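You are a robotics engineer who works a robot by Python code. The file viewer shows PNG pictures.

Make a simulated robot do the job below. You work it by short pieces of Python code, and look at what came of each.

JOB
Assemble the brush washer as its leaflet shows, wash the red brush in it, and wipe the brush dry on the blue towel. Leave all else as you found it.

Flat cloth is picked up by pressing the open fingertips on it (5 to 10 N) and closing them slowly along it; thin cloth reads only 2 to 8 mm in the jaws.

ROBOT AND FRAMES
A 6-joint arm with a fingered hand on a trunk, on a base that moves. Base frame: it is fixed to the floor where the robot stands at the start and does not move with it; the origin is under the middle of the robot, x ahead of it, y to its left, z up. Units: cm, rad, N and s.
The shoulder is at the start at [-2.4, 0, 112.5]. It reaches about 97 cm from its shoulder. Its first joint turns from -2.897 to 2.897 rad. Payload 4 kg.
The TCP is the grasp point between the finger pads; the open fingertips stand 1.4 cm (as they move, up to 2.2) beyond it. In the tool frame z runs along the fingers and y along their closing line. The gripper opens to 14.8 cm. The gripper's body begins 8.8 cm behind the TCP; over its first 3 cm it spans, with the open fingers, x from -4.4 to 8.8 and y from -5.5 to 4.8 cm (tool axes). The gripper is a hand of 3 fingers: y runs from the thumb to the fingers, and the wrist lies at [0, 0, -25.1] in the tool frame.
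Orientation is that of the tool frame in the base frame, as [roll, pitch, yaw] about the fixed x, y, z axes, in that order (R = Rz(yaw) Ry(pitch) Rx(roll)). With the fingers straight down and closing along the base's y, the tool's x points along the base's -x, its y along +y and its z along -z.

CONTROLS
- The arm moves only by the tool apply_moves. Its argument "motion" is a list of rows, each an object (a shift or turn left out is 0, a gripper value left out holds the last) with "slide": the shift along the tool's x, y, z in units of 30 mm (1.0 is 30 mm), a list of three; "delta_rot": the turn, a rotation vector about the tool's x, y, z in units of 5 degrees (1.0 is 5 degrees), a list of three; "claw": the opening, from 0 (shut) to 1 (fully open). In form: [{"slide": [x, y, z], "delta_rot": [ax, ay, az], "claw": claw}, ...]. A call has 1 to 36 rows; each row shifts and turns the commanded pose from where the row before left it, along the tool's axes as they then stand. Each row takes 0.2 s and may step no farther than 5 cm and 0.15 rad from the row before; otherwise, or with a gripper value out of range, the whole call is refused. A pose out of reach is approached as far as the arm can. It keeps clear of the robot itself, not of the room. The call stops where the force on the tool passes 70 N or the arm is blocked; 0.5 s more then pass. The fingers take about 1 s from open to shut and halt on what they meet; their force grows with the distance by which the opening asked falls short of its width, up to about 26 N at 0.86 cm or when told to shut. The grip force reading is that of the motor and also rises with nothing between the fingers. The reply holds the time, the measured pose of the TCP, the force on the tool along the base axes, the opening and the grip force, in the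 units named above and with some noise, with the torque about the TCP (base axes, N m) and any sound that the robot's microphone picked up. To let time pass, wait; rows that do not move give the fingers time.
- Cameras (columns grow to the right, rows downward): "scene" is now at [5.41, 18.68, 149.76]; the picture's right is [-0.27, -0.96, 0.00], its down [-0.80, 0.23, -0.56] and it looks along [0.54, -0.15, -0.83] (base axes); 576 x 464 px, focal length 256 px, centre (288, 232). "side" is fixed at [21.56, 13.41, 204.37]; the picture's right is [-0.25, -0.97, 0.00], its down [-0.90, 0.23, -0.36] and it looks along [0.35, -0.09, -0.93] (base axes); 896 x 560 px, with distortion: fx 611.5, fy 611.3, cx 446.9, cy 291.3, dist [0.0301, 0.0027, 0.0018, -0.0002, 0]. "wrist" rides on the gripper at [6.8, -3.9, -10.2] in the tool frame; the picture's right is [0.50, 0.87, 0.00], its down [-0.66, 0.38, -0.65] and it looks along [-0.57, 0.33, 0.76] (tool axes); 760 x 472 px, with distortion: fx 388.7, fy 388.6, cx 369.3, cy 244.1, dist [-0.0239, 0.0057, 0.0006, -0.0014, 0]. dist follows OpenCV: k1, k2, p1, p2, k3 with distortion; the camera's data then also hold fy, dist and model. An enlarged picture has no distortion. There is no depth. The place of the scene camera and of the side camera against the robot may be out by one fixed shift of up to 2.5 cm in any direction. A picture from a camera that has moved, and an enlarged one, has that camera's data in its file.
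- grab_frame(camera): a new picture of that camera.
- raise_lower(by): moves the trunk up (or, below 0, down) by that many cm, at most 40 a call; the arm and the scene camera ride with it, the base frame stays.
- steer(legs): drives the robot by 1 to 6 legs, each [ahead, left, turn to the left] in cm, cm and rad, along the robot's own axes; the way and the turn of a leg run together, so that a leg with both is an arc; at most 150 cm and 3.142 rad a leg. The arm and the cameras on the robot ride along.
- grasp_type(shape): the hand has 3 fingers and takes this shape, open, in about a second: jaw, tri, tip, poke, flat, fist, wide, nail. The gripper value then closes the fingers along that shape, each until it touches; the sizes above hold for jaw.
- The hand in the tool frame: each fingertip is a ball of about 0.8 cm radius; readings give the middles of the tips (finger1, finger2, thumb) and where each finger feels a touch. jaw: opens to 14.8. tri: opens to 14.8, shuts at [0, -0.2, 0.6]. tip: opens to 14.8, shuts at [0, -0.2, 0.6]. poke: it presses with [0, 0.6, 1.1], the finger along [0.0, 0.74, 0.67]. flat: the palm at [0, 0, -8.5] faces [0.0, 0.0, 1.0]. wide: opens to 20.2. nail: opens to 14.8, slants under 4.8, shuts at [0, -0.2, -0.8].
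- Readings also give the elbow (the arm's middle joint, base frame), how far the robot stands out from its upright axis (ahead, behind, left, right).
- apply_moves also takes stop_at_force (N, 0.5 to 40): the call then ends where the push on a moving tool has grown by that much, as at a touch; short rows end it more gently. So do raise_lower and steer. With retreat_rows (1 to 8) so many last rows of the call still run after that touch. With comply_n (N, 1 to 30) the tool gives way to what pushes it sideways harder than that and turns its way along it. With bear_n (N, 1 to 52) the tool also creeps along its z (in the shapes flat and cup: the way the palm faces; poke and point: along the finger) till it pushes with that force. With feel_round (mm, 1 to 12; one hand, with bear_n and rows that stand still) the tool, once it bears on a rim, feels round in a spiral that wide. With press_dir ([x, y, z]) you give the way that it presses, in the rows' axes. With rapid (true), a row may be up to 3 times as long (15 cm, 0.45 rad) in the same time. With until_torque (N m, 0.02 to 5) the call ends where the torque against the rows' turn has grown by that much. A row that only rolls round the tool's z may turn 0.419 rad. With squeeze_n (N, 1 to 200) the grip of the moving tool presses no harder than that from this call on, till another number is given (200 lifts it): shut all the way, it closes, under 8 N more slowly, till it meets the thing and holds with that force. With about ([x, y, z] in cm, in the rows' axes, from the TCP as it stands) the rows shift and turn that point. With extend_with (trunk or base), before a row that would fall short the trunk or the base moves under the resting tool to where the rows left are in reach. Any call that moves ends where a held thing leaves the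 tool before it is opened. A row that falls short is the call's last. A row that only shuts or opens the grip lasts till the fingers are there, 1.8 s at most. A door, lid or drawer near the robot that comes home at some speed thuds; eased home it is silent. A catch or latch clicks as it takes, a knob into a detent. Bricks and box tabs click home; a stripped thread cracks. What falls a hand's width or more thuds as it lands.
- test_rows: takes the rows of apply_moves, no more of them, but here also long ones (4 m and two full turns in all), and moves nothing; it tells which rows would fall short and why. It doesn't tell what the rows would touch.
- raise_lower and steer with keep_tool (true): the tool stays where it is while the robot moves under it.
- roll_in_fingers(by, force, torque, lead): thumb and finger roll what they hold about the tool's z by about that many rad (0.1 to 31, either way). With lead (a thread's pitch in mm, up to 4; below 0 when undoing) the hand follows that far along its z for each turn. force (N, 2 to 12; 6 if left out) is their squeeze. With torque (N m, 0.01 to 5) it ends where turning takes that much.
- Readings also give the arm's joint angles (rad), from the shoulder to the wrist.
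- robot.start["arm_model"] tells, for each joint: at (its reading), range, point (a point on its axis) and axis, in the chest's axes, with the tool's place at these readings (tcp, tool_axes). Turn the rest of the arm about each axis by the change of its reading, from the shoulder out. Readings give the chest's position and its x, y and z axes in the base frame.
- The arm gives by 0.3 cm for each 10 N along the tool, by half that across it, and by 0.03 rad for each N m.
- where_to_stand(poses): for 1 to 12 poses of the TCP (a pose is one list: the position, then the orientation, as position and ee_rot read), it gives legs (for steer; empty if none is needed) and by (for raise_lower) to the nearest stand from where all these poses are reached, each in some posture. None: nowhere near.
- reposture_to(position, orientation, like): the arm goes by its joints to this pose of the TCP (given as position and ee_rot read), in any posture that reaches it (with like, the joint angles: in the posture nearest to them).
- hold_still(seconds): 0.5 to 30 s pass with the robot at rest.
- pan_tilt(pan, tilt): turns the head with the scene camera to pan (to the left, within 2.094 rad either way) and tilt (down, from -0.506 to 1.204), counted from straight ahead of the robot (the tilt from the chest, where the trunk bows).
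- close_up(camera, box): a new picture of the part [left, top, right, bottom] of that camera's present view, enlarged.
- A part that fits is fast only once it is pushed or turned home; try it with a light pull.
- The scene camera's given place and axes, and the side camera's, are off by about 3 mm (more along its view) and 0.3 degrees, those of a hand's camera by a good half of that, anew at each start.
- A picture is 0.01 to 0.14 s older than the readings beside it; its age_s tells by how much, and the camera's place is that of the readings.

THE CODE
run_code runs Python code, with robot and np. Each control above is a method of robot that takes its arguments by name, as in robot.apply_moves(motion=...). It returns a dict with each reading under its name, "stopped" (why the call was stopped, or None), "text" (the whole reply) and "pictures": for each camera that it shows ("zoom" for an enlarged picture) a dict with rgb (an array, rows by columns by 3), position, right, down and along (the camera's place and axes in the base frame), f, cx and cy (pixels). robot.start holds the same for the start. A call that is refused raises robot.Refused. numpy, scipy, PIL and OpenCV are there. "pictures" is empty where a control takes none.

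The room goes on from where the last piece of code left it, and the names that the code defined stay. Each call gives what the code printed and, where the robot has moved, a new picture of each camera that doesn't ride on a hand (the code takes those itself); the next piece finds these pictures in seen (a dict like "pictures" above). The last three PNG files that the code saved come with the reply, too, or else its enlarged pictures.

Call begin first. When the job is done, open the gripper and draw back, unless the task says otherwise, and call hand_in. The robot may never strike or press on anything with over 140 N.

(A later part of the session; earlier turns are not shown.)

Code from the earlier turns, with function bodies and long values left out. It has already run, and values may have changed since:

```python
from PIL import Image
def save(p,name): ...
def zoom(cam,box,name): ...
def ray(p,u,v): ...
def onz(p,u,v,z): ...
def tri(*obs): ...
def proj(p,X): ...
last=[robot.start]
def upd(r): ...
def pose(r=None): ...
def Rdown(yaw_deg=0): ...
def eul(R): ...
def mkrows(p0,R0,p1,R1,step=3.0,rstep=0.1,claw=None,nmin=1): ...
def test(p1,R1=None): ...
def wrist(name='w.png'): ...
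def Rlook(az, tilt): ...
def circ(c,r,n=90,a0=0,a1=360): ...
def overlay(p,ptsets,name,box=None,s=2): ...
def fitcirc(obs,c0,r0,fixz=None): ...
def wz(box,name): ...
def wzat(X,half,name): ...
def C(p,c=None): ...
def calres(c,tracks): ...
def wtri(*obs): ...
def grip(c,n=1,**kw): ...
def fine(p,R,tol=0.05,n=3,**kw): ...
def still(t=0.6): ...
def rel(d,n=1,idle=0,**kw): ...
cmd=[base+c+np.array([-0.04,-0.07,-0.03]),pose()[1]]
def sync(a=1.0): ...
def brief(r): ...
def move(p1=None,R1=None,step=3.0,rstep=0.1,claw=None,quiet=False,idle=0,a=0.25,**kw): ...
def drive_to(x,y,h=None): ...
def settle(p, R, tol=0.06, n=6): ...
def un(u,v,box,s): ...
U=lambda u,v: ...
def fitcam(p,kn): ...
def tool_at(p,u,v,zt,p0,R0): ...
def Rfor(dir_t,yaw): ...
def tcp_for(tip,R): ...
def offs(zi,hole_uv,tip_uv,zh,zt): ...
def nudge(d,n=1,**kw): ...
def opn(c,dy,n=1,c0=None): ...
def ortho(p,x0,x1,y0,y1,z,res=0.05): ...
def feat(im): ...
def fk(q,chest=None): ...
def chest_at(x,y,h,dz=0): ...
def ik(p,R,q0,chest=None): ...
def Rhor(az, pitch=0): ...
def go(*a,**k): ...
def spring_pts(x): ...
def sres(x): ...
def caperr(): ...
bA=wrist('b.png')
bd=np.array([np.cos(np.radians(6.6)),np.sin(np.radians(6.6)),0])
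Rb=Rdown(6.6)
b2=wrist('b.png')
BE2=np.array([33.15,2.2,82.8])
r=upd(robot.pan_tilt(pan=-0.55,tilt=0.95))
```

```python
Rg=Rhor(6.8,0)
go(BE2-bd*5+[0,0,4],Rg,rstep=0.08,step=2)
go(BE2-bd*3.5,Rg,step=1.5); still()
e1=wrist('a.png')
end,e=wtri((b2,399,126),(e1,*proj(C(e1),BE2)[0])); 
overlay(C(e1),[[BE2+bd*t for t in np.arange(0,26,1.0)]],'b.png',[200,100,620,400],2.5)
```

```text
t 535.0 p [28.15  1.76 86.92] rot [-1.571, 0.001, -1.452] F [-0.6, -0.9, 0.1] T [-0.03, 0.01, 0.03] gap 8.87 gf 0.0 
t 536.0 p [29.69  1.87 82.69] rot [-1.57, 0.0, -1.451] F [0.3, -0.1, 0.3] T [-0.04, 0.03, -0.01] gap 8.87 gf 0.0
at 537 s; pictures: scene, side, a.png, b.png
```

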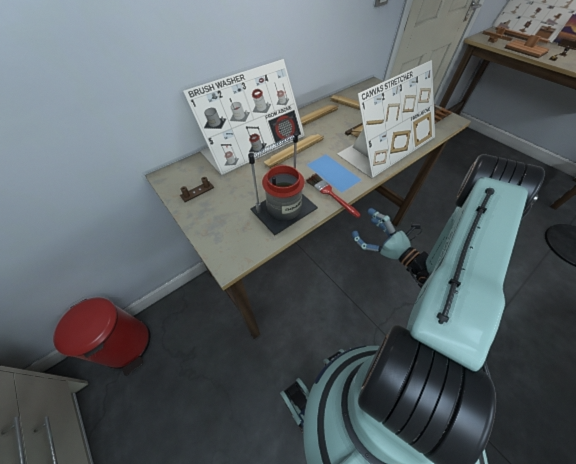

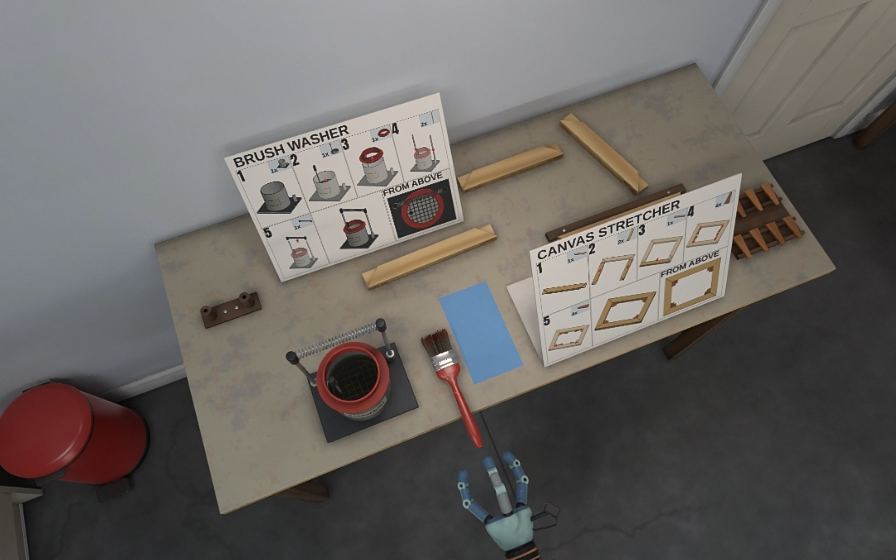

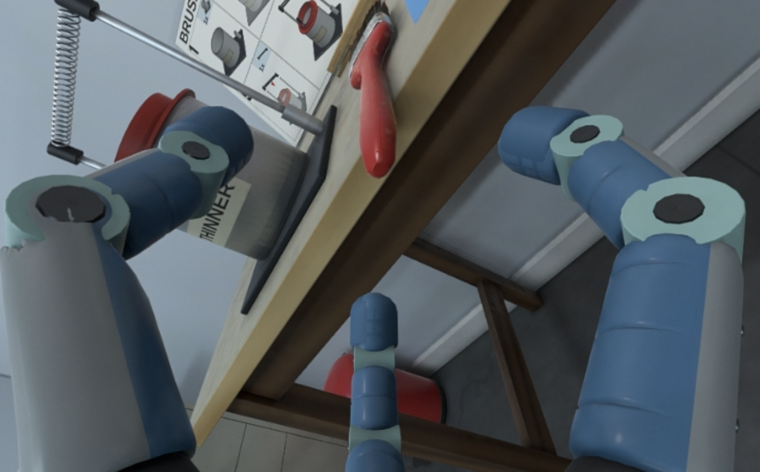

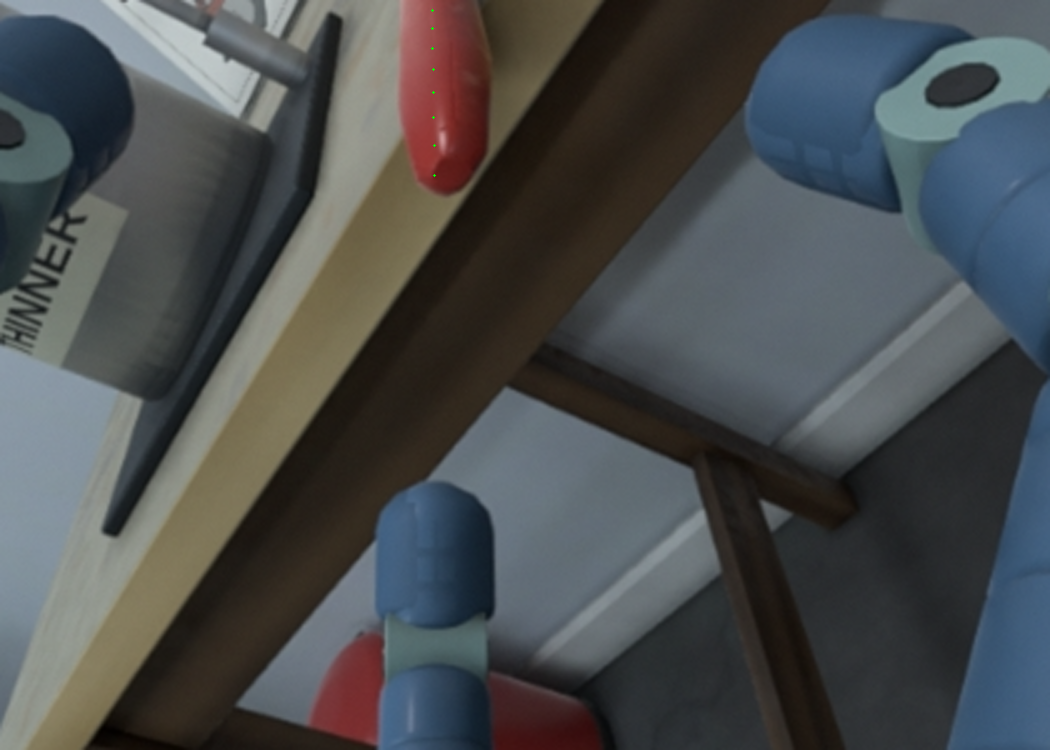

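```python
BE2[2]=82.62
grip(0.3,3)
go(BE2+bd*3.6,Rg,step=1,stop_at_force=4); settle(BE2+bd*3.6,Rg,tol=0.12,n=2); still(0.5); Gh=pose()[0]
w1=wrist('a.png')
r=grip(0.0,5,squeeze_n=200); w2=wrist('b.png')
r=nudge([0,0,1.5],6); r=still(1.0); brief(r); print(r['fingertips'],r.get('touch')); w3=wrist('c.png')
```

```text
t 538.2 p [29.67  1.88 82.72] rot [-1.572, 0.001, -1.453] F [-0.07, 0.05, 0.01] T [-0.01, 0.0, 0.0] gap 4.51 gf 0.1 
   tips [[2.53, 1.5, 0.5], [-2.59, 1.46, 0.59], [0.03, -2.92, 0.65]] {}
t 541.5 p [36.68  2.71 82.62] rot [-1.572, 0.001, -1.453] F [0.6, 0.5, 0.2] T [0.01, 0.02, 0.01] gap 4.47 gf 0.1 
t 541.5 p [36.68  2.71 82.62] rot [-1.572, 0.001, -1.453] F [0.6, 0.5, 0.2] T [0.01, 0.02, 0.01] gap 4.47 gf 0.1 
t 545.0 p [36.65  2.72 82.62] rot [-1.57, 0.001, -1.453] F [0.09, 0.18, 0.07] T [0.01, -0.03, 0.03] gap 1.39 gf 18.4 
   tips [[1.19, 0.78, 0.45], [-0.88, 0.65, 0.45], [-0.01, -1.24, 0.49]] {'touch': [[0.85, 0.43, 0.41], [-0.6, 0.25, 0.49], [0.04, -0.86, 0.6]]}
t 546.4 p [36.9   2.58 84.11] rot [-1.575, 0.002, -1.452] F [-0.6, -0.2, -1.7] T [0.01, 0.0, 0.0] gap 1.35 gf 18.2 
t 547.4 p [36.89  2.58 84.08] rot [-1.575, 0.002, -1.452] F [0.05, -0.19, -0.38] T [0.01, 0.03, 0.03] gap 1.34 gf 18.3 
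[[1.12, 0.76, 0.43], [-0.93, 0.48, 0.52], [0.04, -1.47, 0.63]] [[0.89, 0.38, 0.51], [-0.64, 0.12, 0.51], [0.02, -0.91, 0.4]]
at 547 s; pictures: scene, side, a.png, b.png, c.png
```

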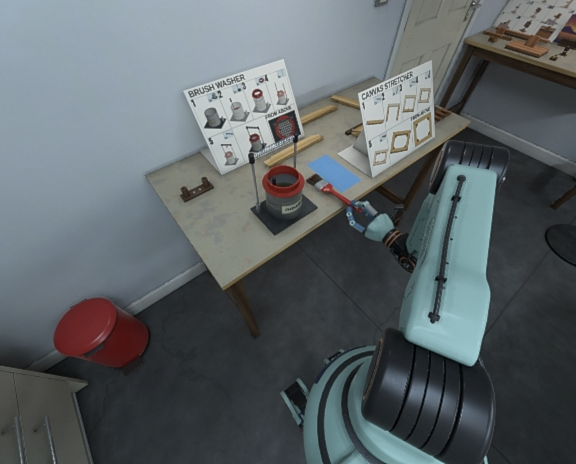

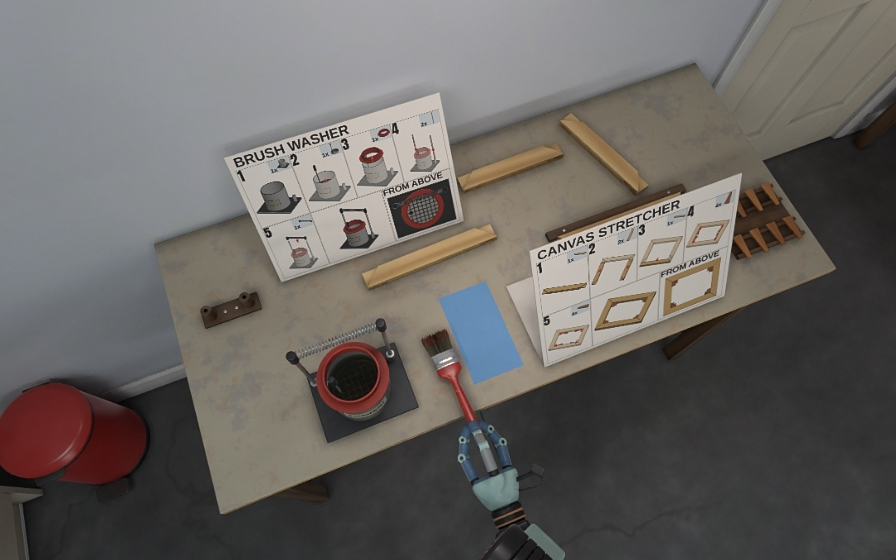

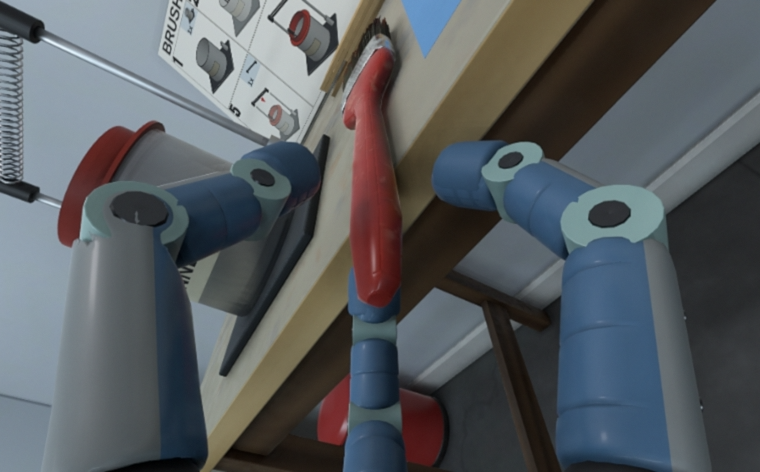

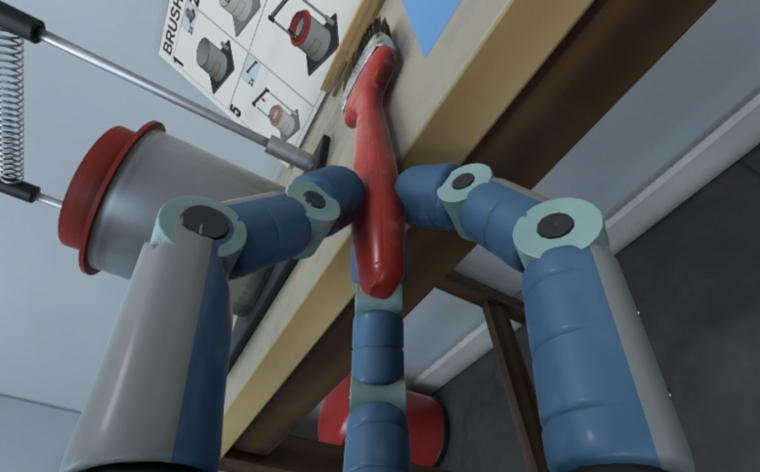

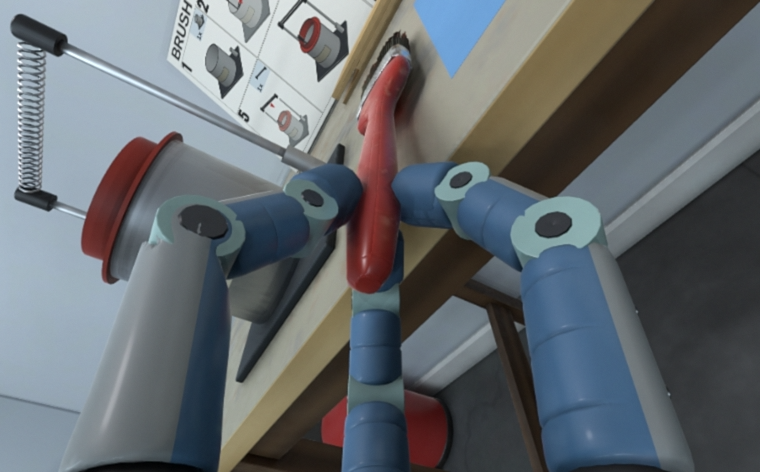

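```python
r=nudge([0,0,1.5],6); r=still(1.0); brief(r); print(r['fingertips'],r.get('touch')); w4=wrist('a.png')
z=zoom('scene',[295,160,405,245],'b.png')
```

```text
t 549.1 p [36.77  2.55 85.73] rot [-1.565, 0.004, -1.452] F [0.5, 0.8, -0.7] T [-0.03, 0.09, 0.04] gap 1.34 gf 18.2 
t 550.1 p [36.77  2.56 85.69] rot [-1.567, 0.003, -1.452] F [-0.16, -0.03, -0.95] T [-0.01, 0.07, 0.0] gap 1.35 gf 17.7 
[[1.12, 0.76, 0.43], [-0.93, 0.48, 0.52], [0.04, -1.47, 0.63]] [[1.01, 0.3, 0.5], [-0.73, 0.09, 0.42], [0.03, -0.89, 0.45]]
at 550 s; pictures: scene, side, a.png, b.png
```

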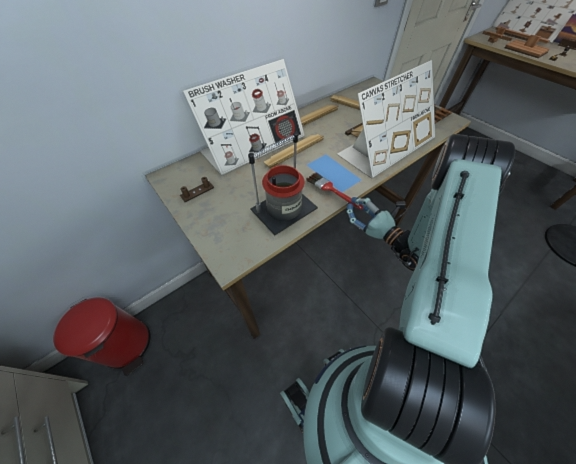

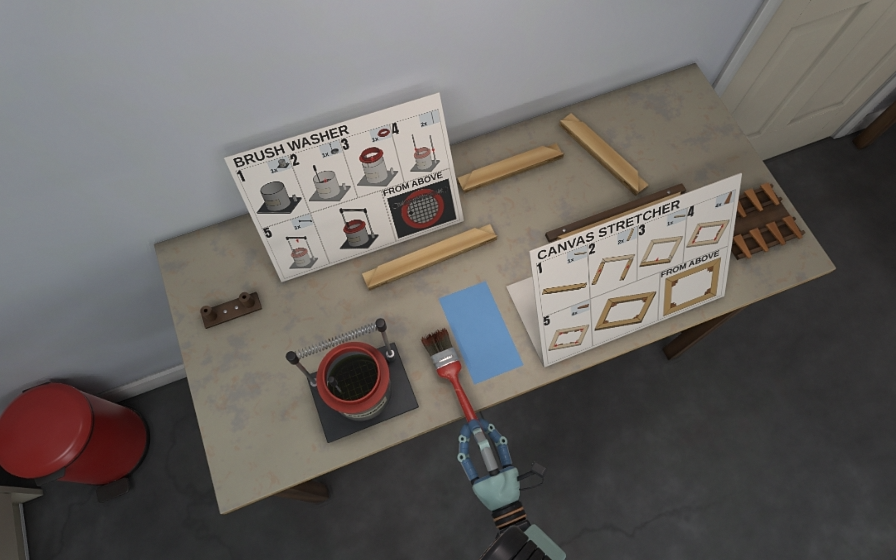

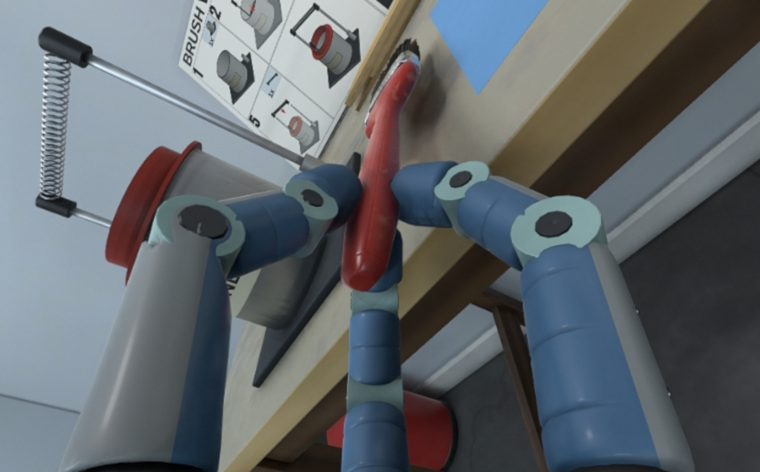

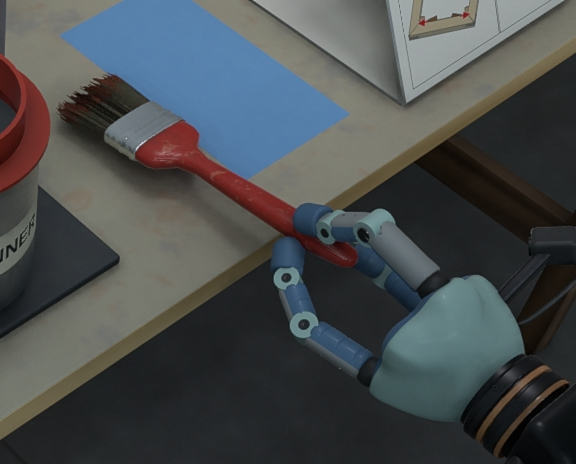

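```python
tipB=np.array([0,2.4,21.8])
for pit,tx,tz in [(15,56.5,84.3),(30,54,85),(45,51,85.5),(60,48.5,86),(75,46.5,87),(90,45,88)]:
    R=Rhor(6.8,pit); tp=np.array([tx,2.2+(tx-33.15)*0.116,tz])
    go(tp-R@tipB,R,step=1.2,rstep=0.05,quiet=True)
    if pit==30: w=wrist('a.png'); brief(last[0])
r=still(1.0); brief(r); print(r['fingertips'],r.get('touch'),r['joint angles'])
w5=wrist('b.png')
```

```text
t 553.4 p [36.36  2.57 97.9 ] rot [-2.094, -0.003, -1.449] F [-0.6, -0.1, -1.6] T [-0.01, 0.1, 0.01] gap 1.46 gf 25.8 
t 560.9 p [ 47.45   3.85 109.78] rot [-3.139, 0.002, -1.455] F [0.03, 0.02, -0.95] T [-0.02, 0.0, -0.01] gap 1.43 gf 25.9 
[[1.31, 0.54, 0.53], [-0.94, 0.37, 0.57], [0.03, -1.34, 0.51]] [[1.0, 0.06, 0.6], [-0.64, 0.0, 0.46], [0.03, -0.98, 0.48]] [0.572, 0.665, 0.0, 0.949, 0.075, 1.415, 2.452]
at 561 s; pictures: scene, side, a.png, b.png
```

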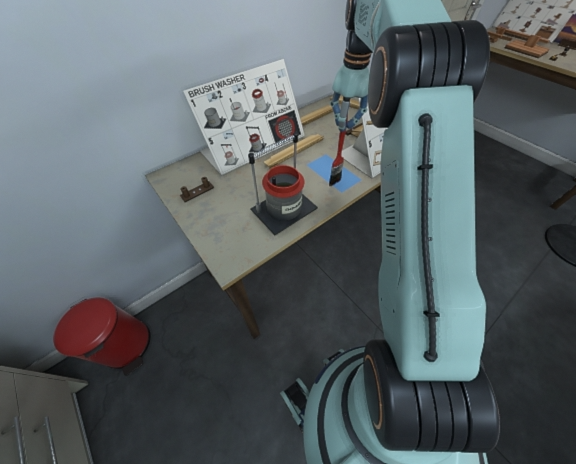

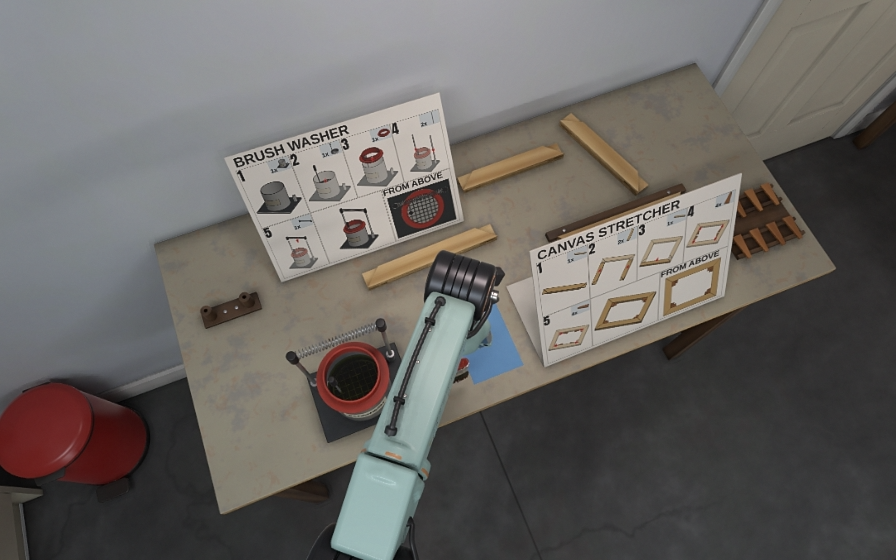

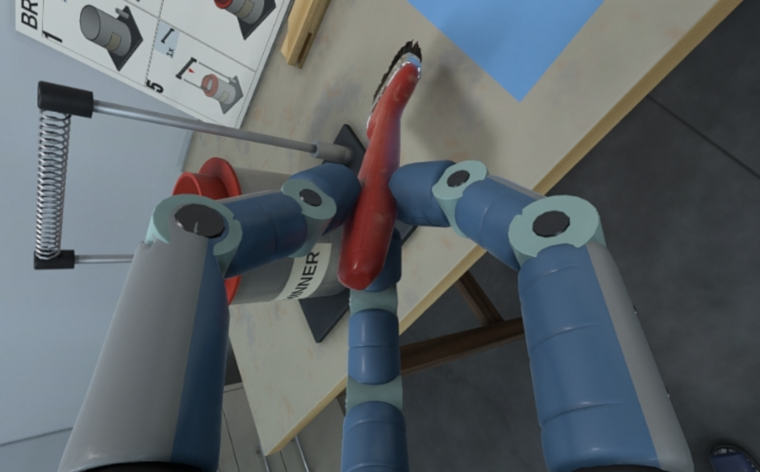

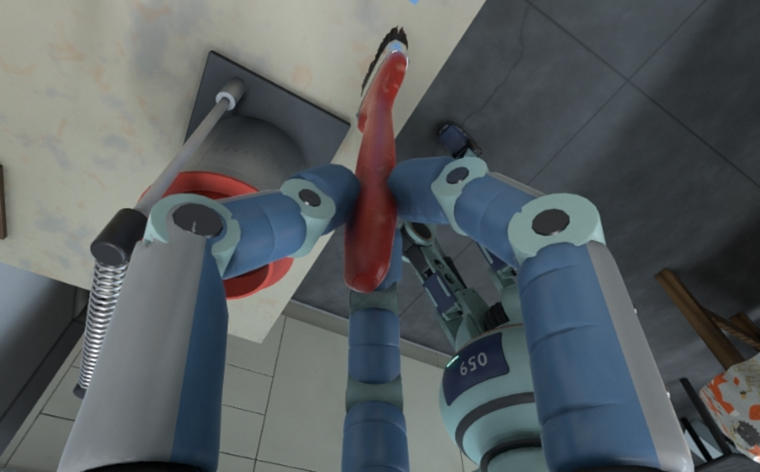

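```python
go([40,4,112],Rdown(-200),step=2,rstep=0.1)
go([36,6,122],Rdown(-140),step=2,rstep=0.1)
go([32,22,124],Rdown(-83.2),step=2,rstep=0.1)
drive_to(8,3,0.0)
r=upd(robot.pan_tilt(pan=-0.1,tilt=0.9))
go([46,4,112],Rdown(-83.2),step=2); still(1.0); brief(last[0])
k1=wrist('a.png'); k2=wz([300,0,460,100],'b.png')
sc=robot.grab_frame(camera='scene')['pictures']['scene']; u,v=proj(sc,pose()[0]+[0,6,-12])[0]
k3=zoom('scene',[int(u-85),int(v-68),int(u+85),int(v+68)],'c.png')
```

```text
t 563.8 p [ 39.92   3.83 111.92] rot [3.141, -0.001, -0.346] F [-0.5, 0.1, -0.7] T [0.01, 0.05, -0.02] gap 1.44 gf 26.0 
t 566.4 p [ 35.83   6.11 121.87] rot [-3.139, 0.001, 0.697] F [0.2, 0.6, -0.7] T [0.0, 0.0, -0.02] gap 1.44 gf 25.7 
t 568.9 p [ 31.94  21.96 124.  ] rot [3.138, 0.001, 1.694] F [0.0, -0.3, -0.6] T [-0.02, -0.01, -0.02] gap 1.44 gf 25.9 
t 572.7 p [ 44.66 -11.99 124.17] rot [3.138, 0.0, 1.687] F [0.0, -1.2, 0.1] T [0.04, 0.02, 0.01] gap 1.44 gf 26.0 
robot [8.1, 2.64, 0.0]
t 576.7 p [ 45.85   4.12 111.7 ] rot [3.138, 0.002, 1.687] F [-0.1, -0.3, -0.7] T [0.0, 0.01, 0.01] gap 1.48 gf 25.8 
t 577.7 p [ 45.88   4.09 111.65] rot [3.138, 0.0, 1.687] F [-0.04, 0.14, -0.75] T [0.02, -0.01, 0.0] gap 1.48 gf 26.0
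at 578 s; pictures: scene, side, a.png, b.png, c.png
```

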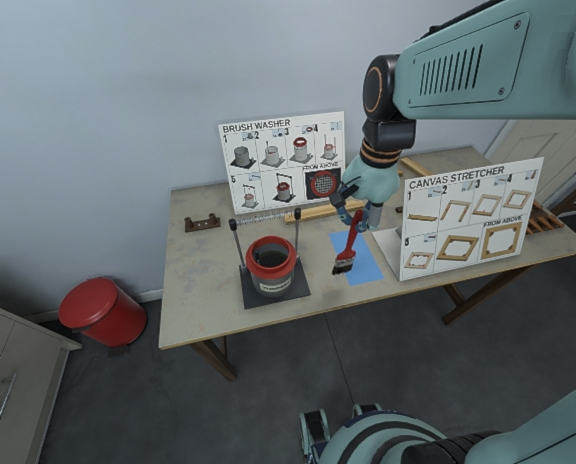

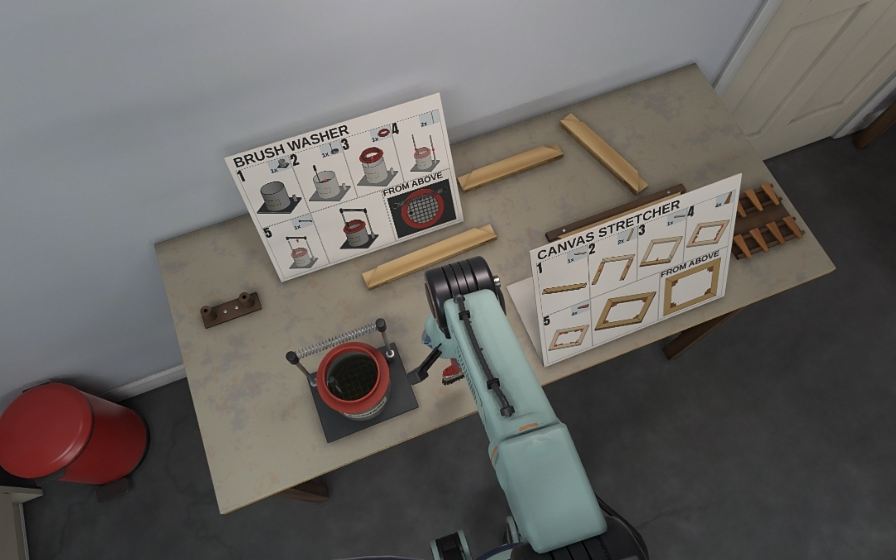

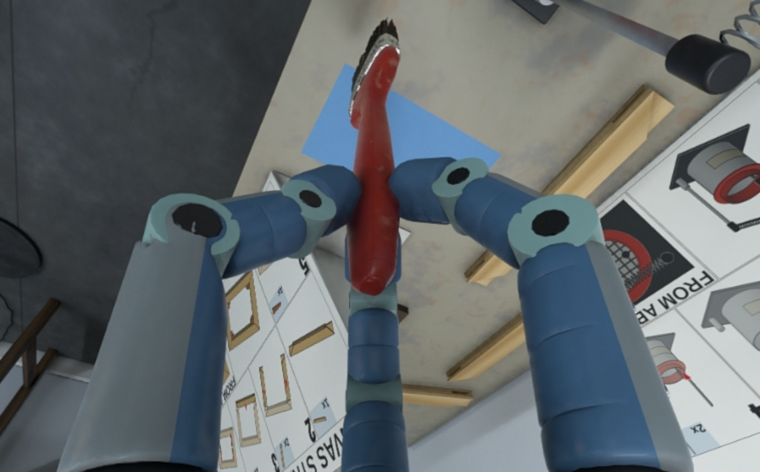

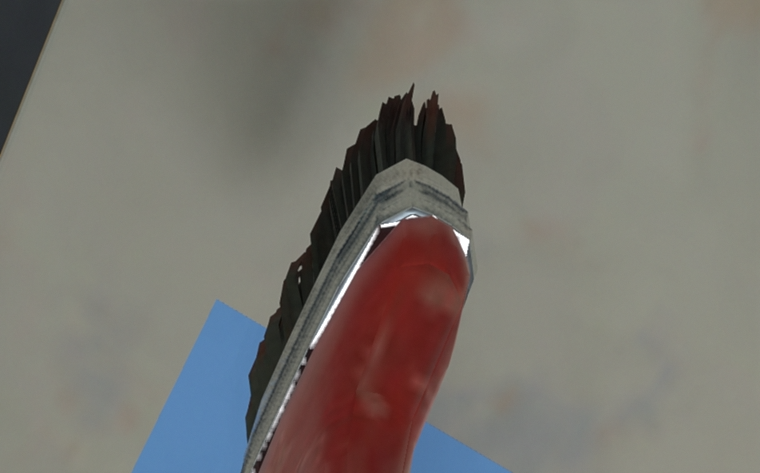

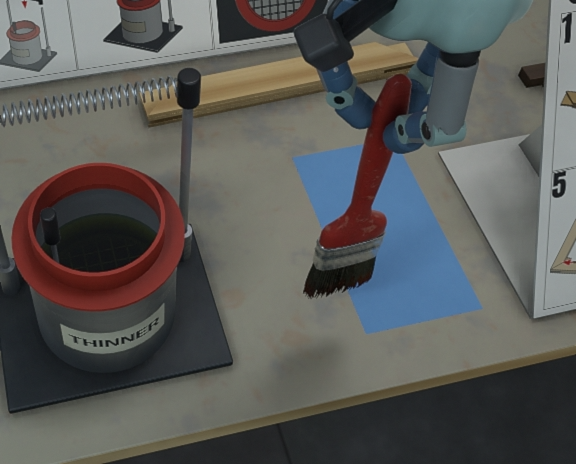

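```python
p0,R0=pose()
for uv in [(385,102),(453,125),(413,85),(248,400),(300,262)]: print(tool_at(k2,*uv,21.6,p0,R0))
print('ferrule near',tool_at(k2,408,160,17.0,p0,R0),'end',tool_at(k1,371,283,-3.3,p0,R0))
cs3=fitcam(k3,[((189,75),(54.80,14.95,106.45)),((49,213),(49.53,25.82,98.7)),((232,361),(43.9,12.1,82.7)),((9,409),(41.65,30.8,82.7)),((292,157),(65.5,2.35,82.1))])
q=C(k3,cs3)
for uv in [(305,296),(371,281)]: X_=onz(q,*uv,p0[2]-21.7); print(R0.T@(X_-p0))
TW=[onz(C(bA),*uv,82.15) for uv in [(202,36),(338,35),(347,231),(250,231)]]; print(TW)
```

```text
[ 2.21 -0.53 21.6 ]
[ 2.46  0.57 21.6 ]
[ 2.62 -0.27 21.6 ]
[-2.86 -0.26 21.6 ]
[-0.48 -0.55 21.6 ]
ferrule near [ 2.46 -0.43 17.  ] end [ 0.71 -0.56 -3.3 ]
[ 1.09  0.61 -1.15] [0.33 0.14 0.29] [ 0.7  0.8 -0.6 -0.3 -0.5 -0.   0.   0.1  0.5 -0.6]
[ 2.38 -0.21 21.7 ]
[-3.25 -0.08 21.7 ]
[array([ 46.93, -10.87,  82.15]), array([45.59, -0.05, 82.15]), array([65.51,  2.31, 82.15]), array([66.85, -8.58, 82.15])]
at 578 s; pictures: none, as the robot has not moved
```

```python
tipB=np.array([-0.3,0,21.7]); Rv=Rdown(-83.2)
fw=np.array([np.cos(np.radians(6.8)),np.sin(np.radians(6.8)),0]); lf=np.array([-fw[1],fw[0],0])
PC=np.array([49.95,22.3,0])
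def dip(s,l,z): return PC+fw*s+lf*l+[0,0,z]-Rv@tipB
go([46,6,124],Rv,step=2)
go(dip(-1.5,-0.85,102.3),Rv,step=2)
go(dip(-0.5,-0.85,99),Rv,step=1); still(0.8)
w=wrist('a.png')
r=go(dip(-0.5,-0.85,92),Rv,step=0.5,stop_at_force=3); still(0.5)
w=wrist('b.png'); z=zoom('scene',[215,170,330,305],'c.png')
```

```text
t 579.6 p [ 46.06   6.08 123.94] rot [-3.14, -0.001, 1.687] F [0.0, 0.5, 0.0] T [0.02, 0.02, 0.03] gap 1.46 gf 26.0 
t 581.7 p [ 48.78  21.66 124.06] rot [-3.138, 0.001, 1.687] F [0.4, -0.5, -1.6] T [-0.02, 0.03, 0.02] gap 1.46 gf 26.0 
t 583.0 p [ 49.54  21.83 120.4 ] rot [-3.138, -0.001, 1.687] F [-0.9, -0.2, -0.6] T [0.01, -0.01, -0.04] gap 1.46 gf 26.0 
t 587.1 p [ 49.49  21.6  113.68] rot [-3.14, -0.001, 1.687] F [-0.7, 0.8, -0.2] T [-0.04, 0.02, 0.01] gap 1.45 gf 26.3
at 588 s; pictures: scene, side, a.png, b.png, c.png
```

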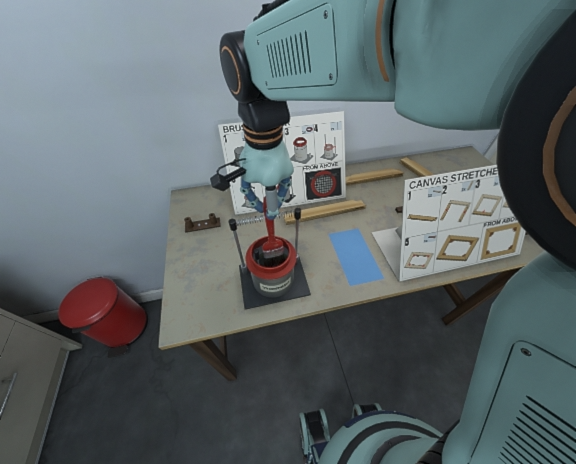

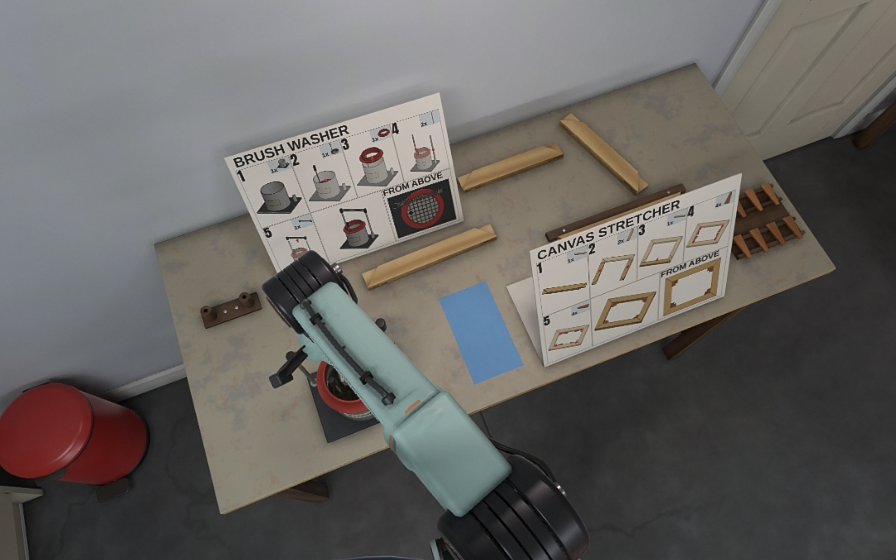

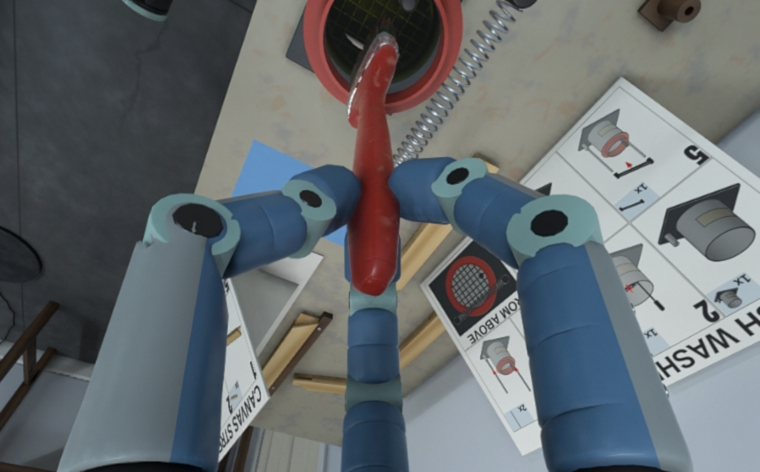

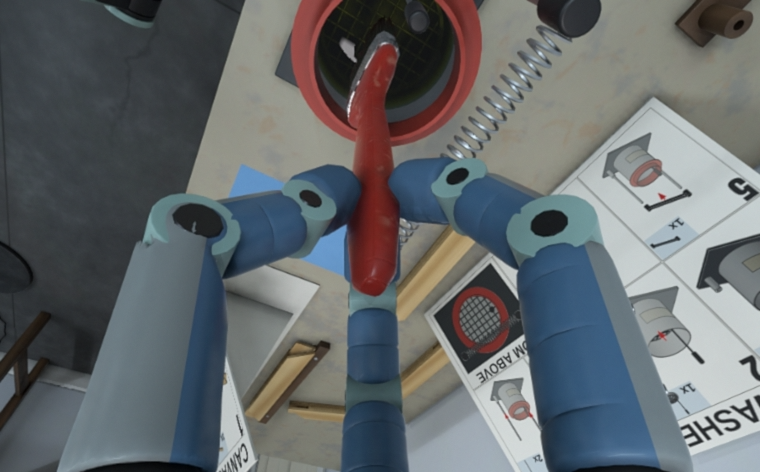

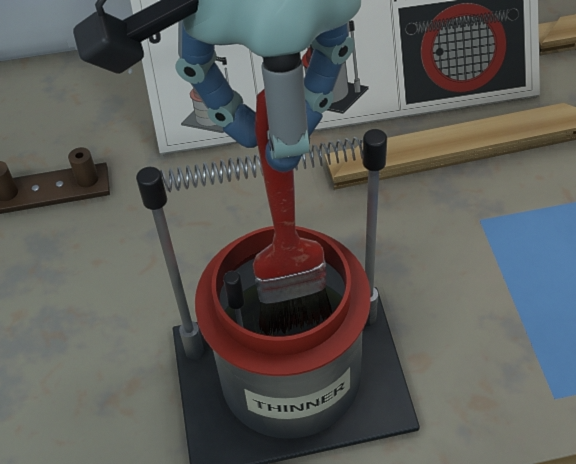

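```python
r=go(dip(-0.5,-0.85,86.8),Rv,step=0.4,stop_at_force=3)
r=still(1.0); F0=np.array(r['mean force']); print(F0)
for z in np.arange(86.5,84.4,-0.25):
    r=move(dip(-0.5,-0.85,z),Rv,step=0.13,quiet=True,stop_at_force=4); st=r['stopped']
    r=still(0.7); F=np.array(r['mean force'])-F0; print(round(z,2),pose()[0],F,r['torque'])
    if st or F[2]>1.5: break
w=wrist('a.png')
```

```text
t 590.7 p [ 49.55  21.66 108.42] rot [-3.14, -0.001, 1.687] F [-0.5, 0.7, -0.7] T [0.01, -0.02, -0.01] gap 1.43 gf 26.1 
[ 0.23 -0.05 -0.43]
86.5 [ 49.46  21.7  108.17] [-0.16  0.22 -0.5 ] [-0.04, 0.01, 0.01]
86.25 [ 49.51  21.67 108.07] [-0.37 -0.17  0.01] [-0.02, 0.0, -0.03]
86.0 [ 49.56  21.73 107.7 ] [-0.4  -0.02 -0.26] [0.01, -0.02, -0.01]
85.75 [ 49.54  21.69 107.45] [-0.41 -0.11  0.18] [0.04, 0.01, -0.01]
85.5 [ 49.57  21.8  107.28] [-0.11  0.07  0.79] [0.0, -0.01, 0.0]
t 601.2 p [ 49.57  21.78 107.25] rot [3.141, -0.001, 1.691] F [0.3, 0.3, 1.3] T [0.03, 0.02, -0.03] gap 1.44 gf 25.9 STOP: stopped in row 3: the force on the tool changed by as much as was asked; the commanded pos
85.25 [ 49.57  21.78 107.28] [ 0.33 -0.15  1.38] [0.0, 0.0, -0.03]
at 602 s; pictures: scene, side, a.png
```

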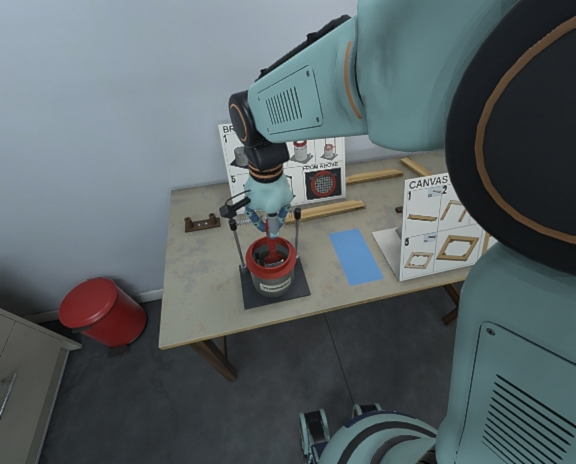

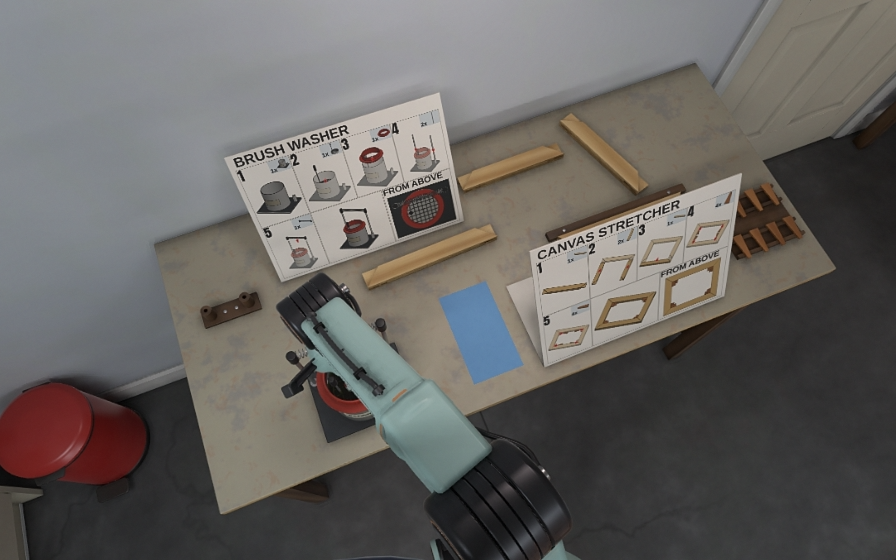

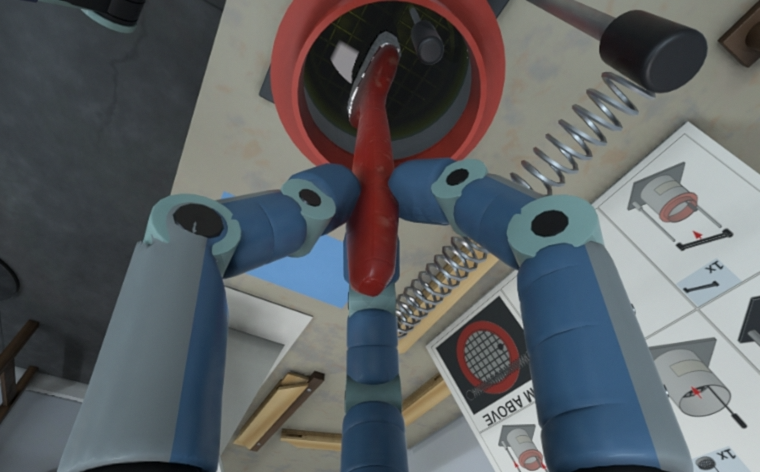

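```python
def tipnow(p=None):
    # locate the ferrule's near corner by its brightness and report the brush's lean in the hand
    p=p or robot.grab_frame(camera='wrist')['pictures']['wrist']
    im=p['rgb'].astype(float); red=(im[...,0]>1.8*im[...,1])&(im[...,0]>60)
    return p
ims=[]
def crop(): 
    p=robot.grab_frame(camera='wrist')['pictures']['wrist']; ims.append(p['rgb'][0:310,270:510].astype(np.uint8)); return p
crop()
for s_ in (-2.0,1.0,-2.0):
    p0,R0=pose(); tg=dip(s_,-0.85,85.6); d=tg-cmd[0]; d[2]=0
    r=nudge(d,int(abs(d@fw)/0.3)+1,bear_n=1.2); sync(); print(r['fingertips']); crop()
Image.fromarray(np.hstack(ims)).resize((240*4*3//2,465)).save('a.png')
```

```text
t 603.6 p [ 47.97  21.39 107.27] rot [3.14, -0.001, 1.691] F [0.2, 0.4, -0.3] T [0.02, 0.03, 0.01] gap 1.43 gf 18.2 
[[1.35, 0.54, 0.53], [-0.93, 0.38, 0.54], [0.03, -1.34, 0.51]]
t 606.3 p [ 50.97  21.94 107.33] rot [3.141, -0.001, 1.691] F [-0.4, -0.3, 0.0] T [0.02, -0.01, 0.03] gap 1.44 gf 18.7 
[[1.35, 0.54, 0.53], [-0.93, 0.38, 0.54], [0.03, -1.34, 0.51]]
t 608.8 p [ 48.1   21.36 107.22] rot [3.14, -0.001, 1.691] F [0.1, 0.1, -0.1] T [0.02, -0.04, 0.02] gap 1.46 gf 18.4 
[[1.35, 0.54, 0.53], [-0.93, 0.38, 0.54], [0.03, -1.34, 0.51]]
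at 609 s; pictures: scene, side, a.png
```

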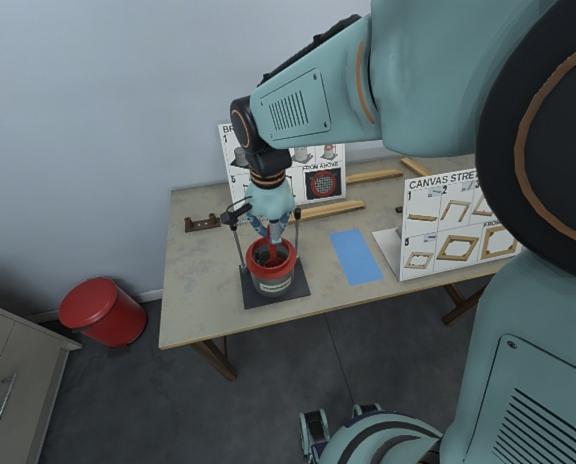

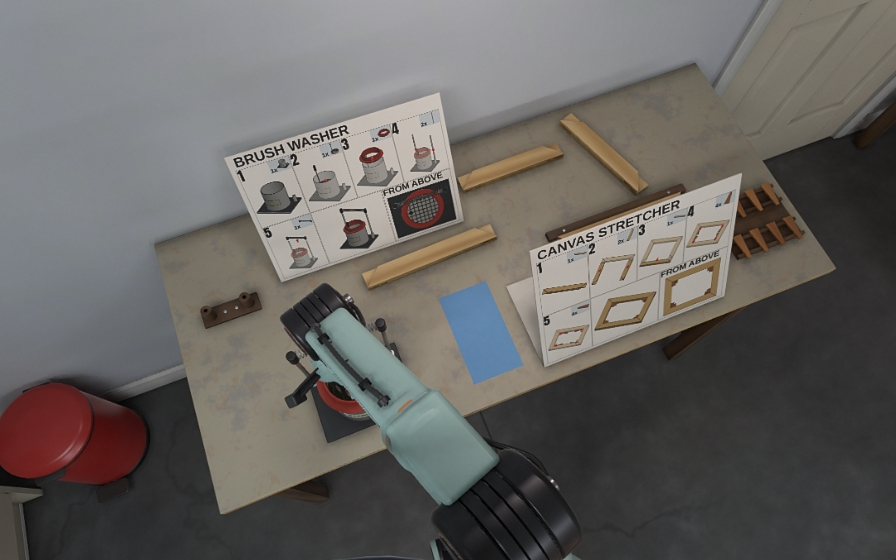

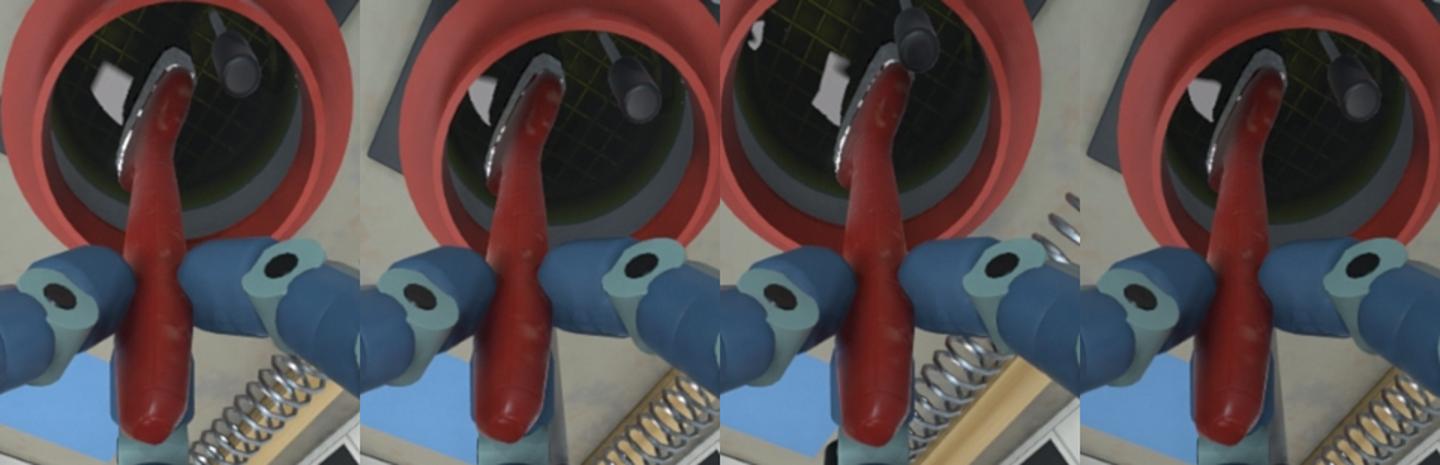

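```python
def scrub(n,amp=3.2,k=6,F=2.0):
    p0,R0=pose(); v=(R0.T@(fw*amp/k)/3).tolist(); m=[-x for x in v]
    rows=([{'slide':v}]*k+[{'slide':m}]*k)*n
    r=upd(robot.apply_moves(motion=rows,bear_n=F)); sync(); brief(r); print(r['fingertips']); return r
ims=[]
for i in range(4):
    r=scrub(3); crop()
    if r['stopped']: break
    d=dip(-2.0,-0.85,85.6)-pose()[0]; d[2]=0
    if np.linalg.norm(d)>0.2: nudge(d,2)
Image.fromarray(np.hstack(ims)).resize((240*len(ims)*3//2,465)).save('a.png')
```

```text
t 616.4 p [ 48.16  21.47 107.22] rot [3.14, 0.002, 1.692] F [0.4, 0.4, 2.7] T [0.0, -0.04, -0.01] gap 1.49 gf 26.0 
[[1.29, 0.6, 0.37], [-0.93, 0.38, 0.54], [0.03, -1.34, 0.51]]
t 624.1 p [ 48.04  21.56 107.1 ] rot [3.14, 0.0, 1.692] F [0.2, -0.8, 4.1] T [0.05, -0.09, -0.01] gap 1.31 gf 25.7 
[[1.5, 0.73, 0.52], [-0.95, -0.36, 0.12], [-0.03, -0.64, 0.2]]
t 626.7 p [ 49.6   21.59 106.72] rot [-3.141, 0.001, 1.692] F [-0.8, 0.1, -0.2] T [-0.01, 0.01, -0.03] gap 1.18 gf 26.0 STOP: stopped in row 11: the held thing left the tool; the commanded pose is now the measured on
[[0.28, 0.43, 0.0], [-0.69, -0.13, 0.25], [0.1, -0.59, 0.18]]
at 627 s; pictures: scene, side, a.png
```

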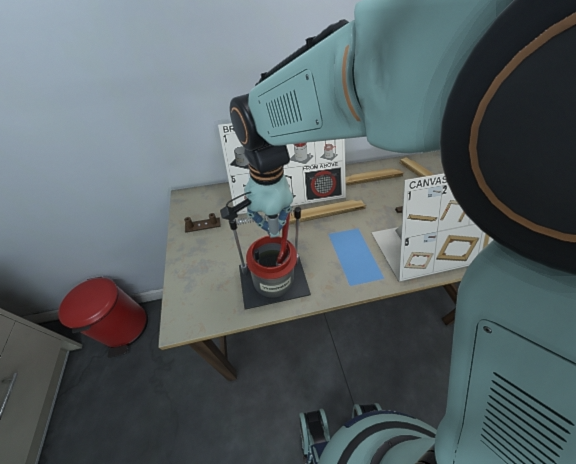

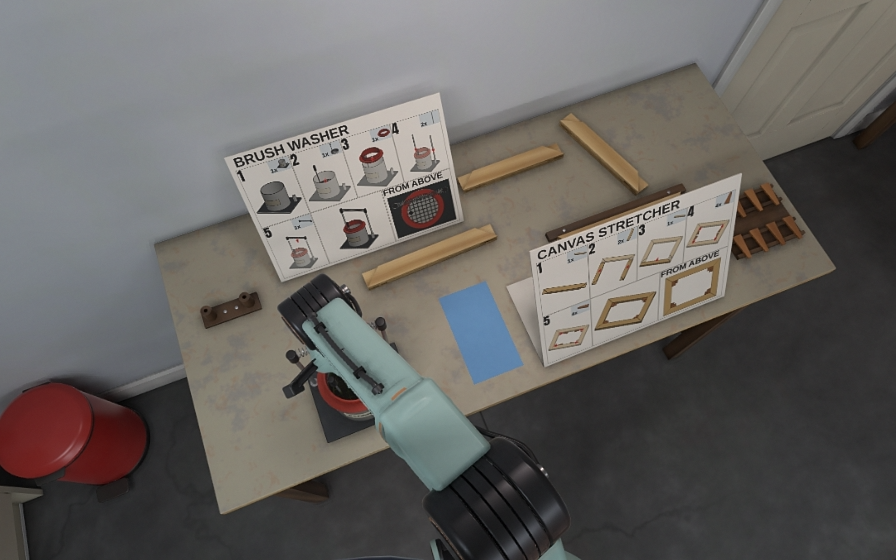

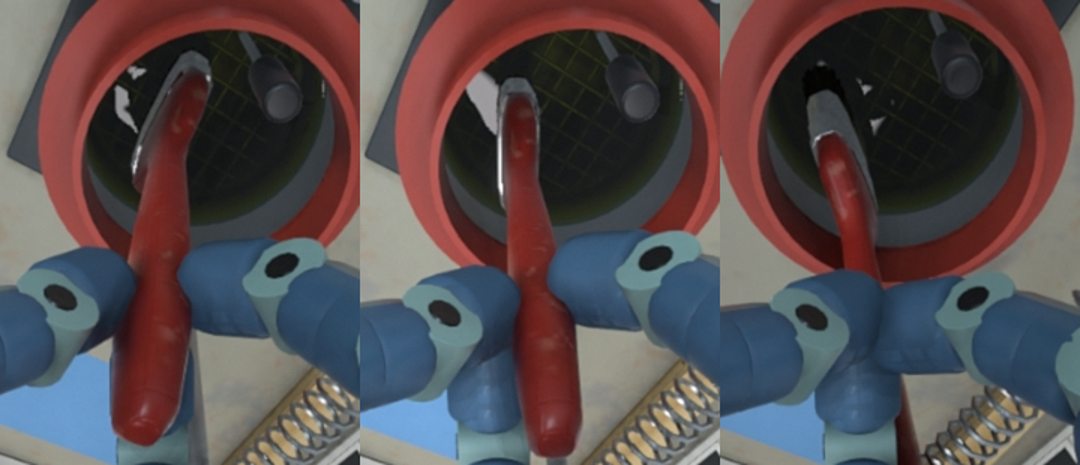

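```python
r=still(1.0); brief(r); print(r['fingertips'],r.get('touch'))
w=wrist('a.png'); z=zoom('scene',[215,170,330,305],'b.png')
```

```text
t 628.1 p [ 49.62  21.59 106.72] rot [-3.141, 0.001, 1.692] F [-0.11, 0.4, -0.28] T [0.01, 0.01, -0.03] gap 0.0 gf 26.1 
[[0.55, 0.43, 0.66], [-0.49, 0.31, 0.61], [0.0, -0.5, 0.42]] None
at 628 s; pictures: scene, side, a.png, b.png
```

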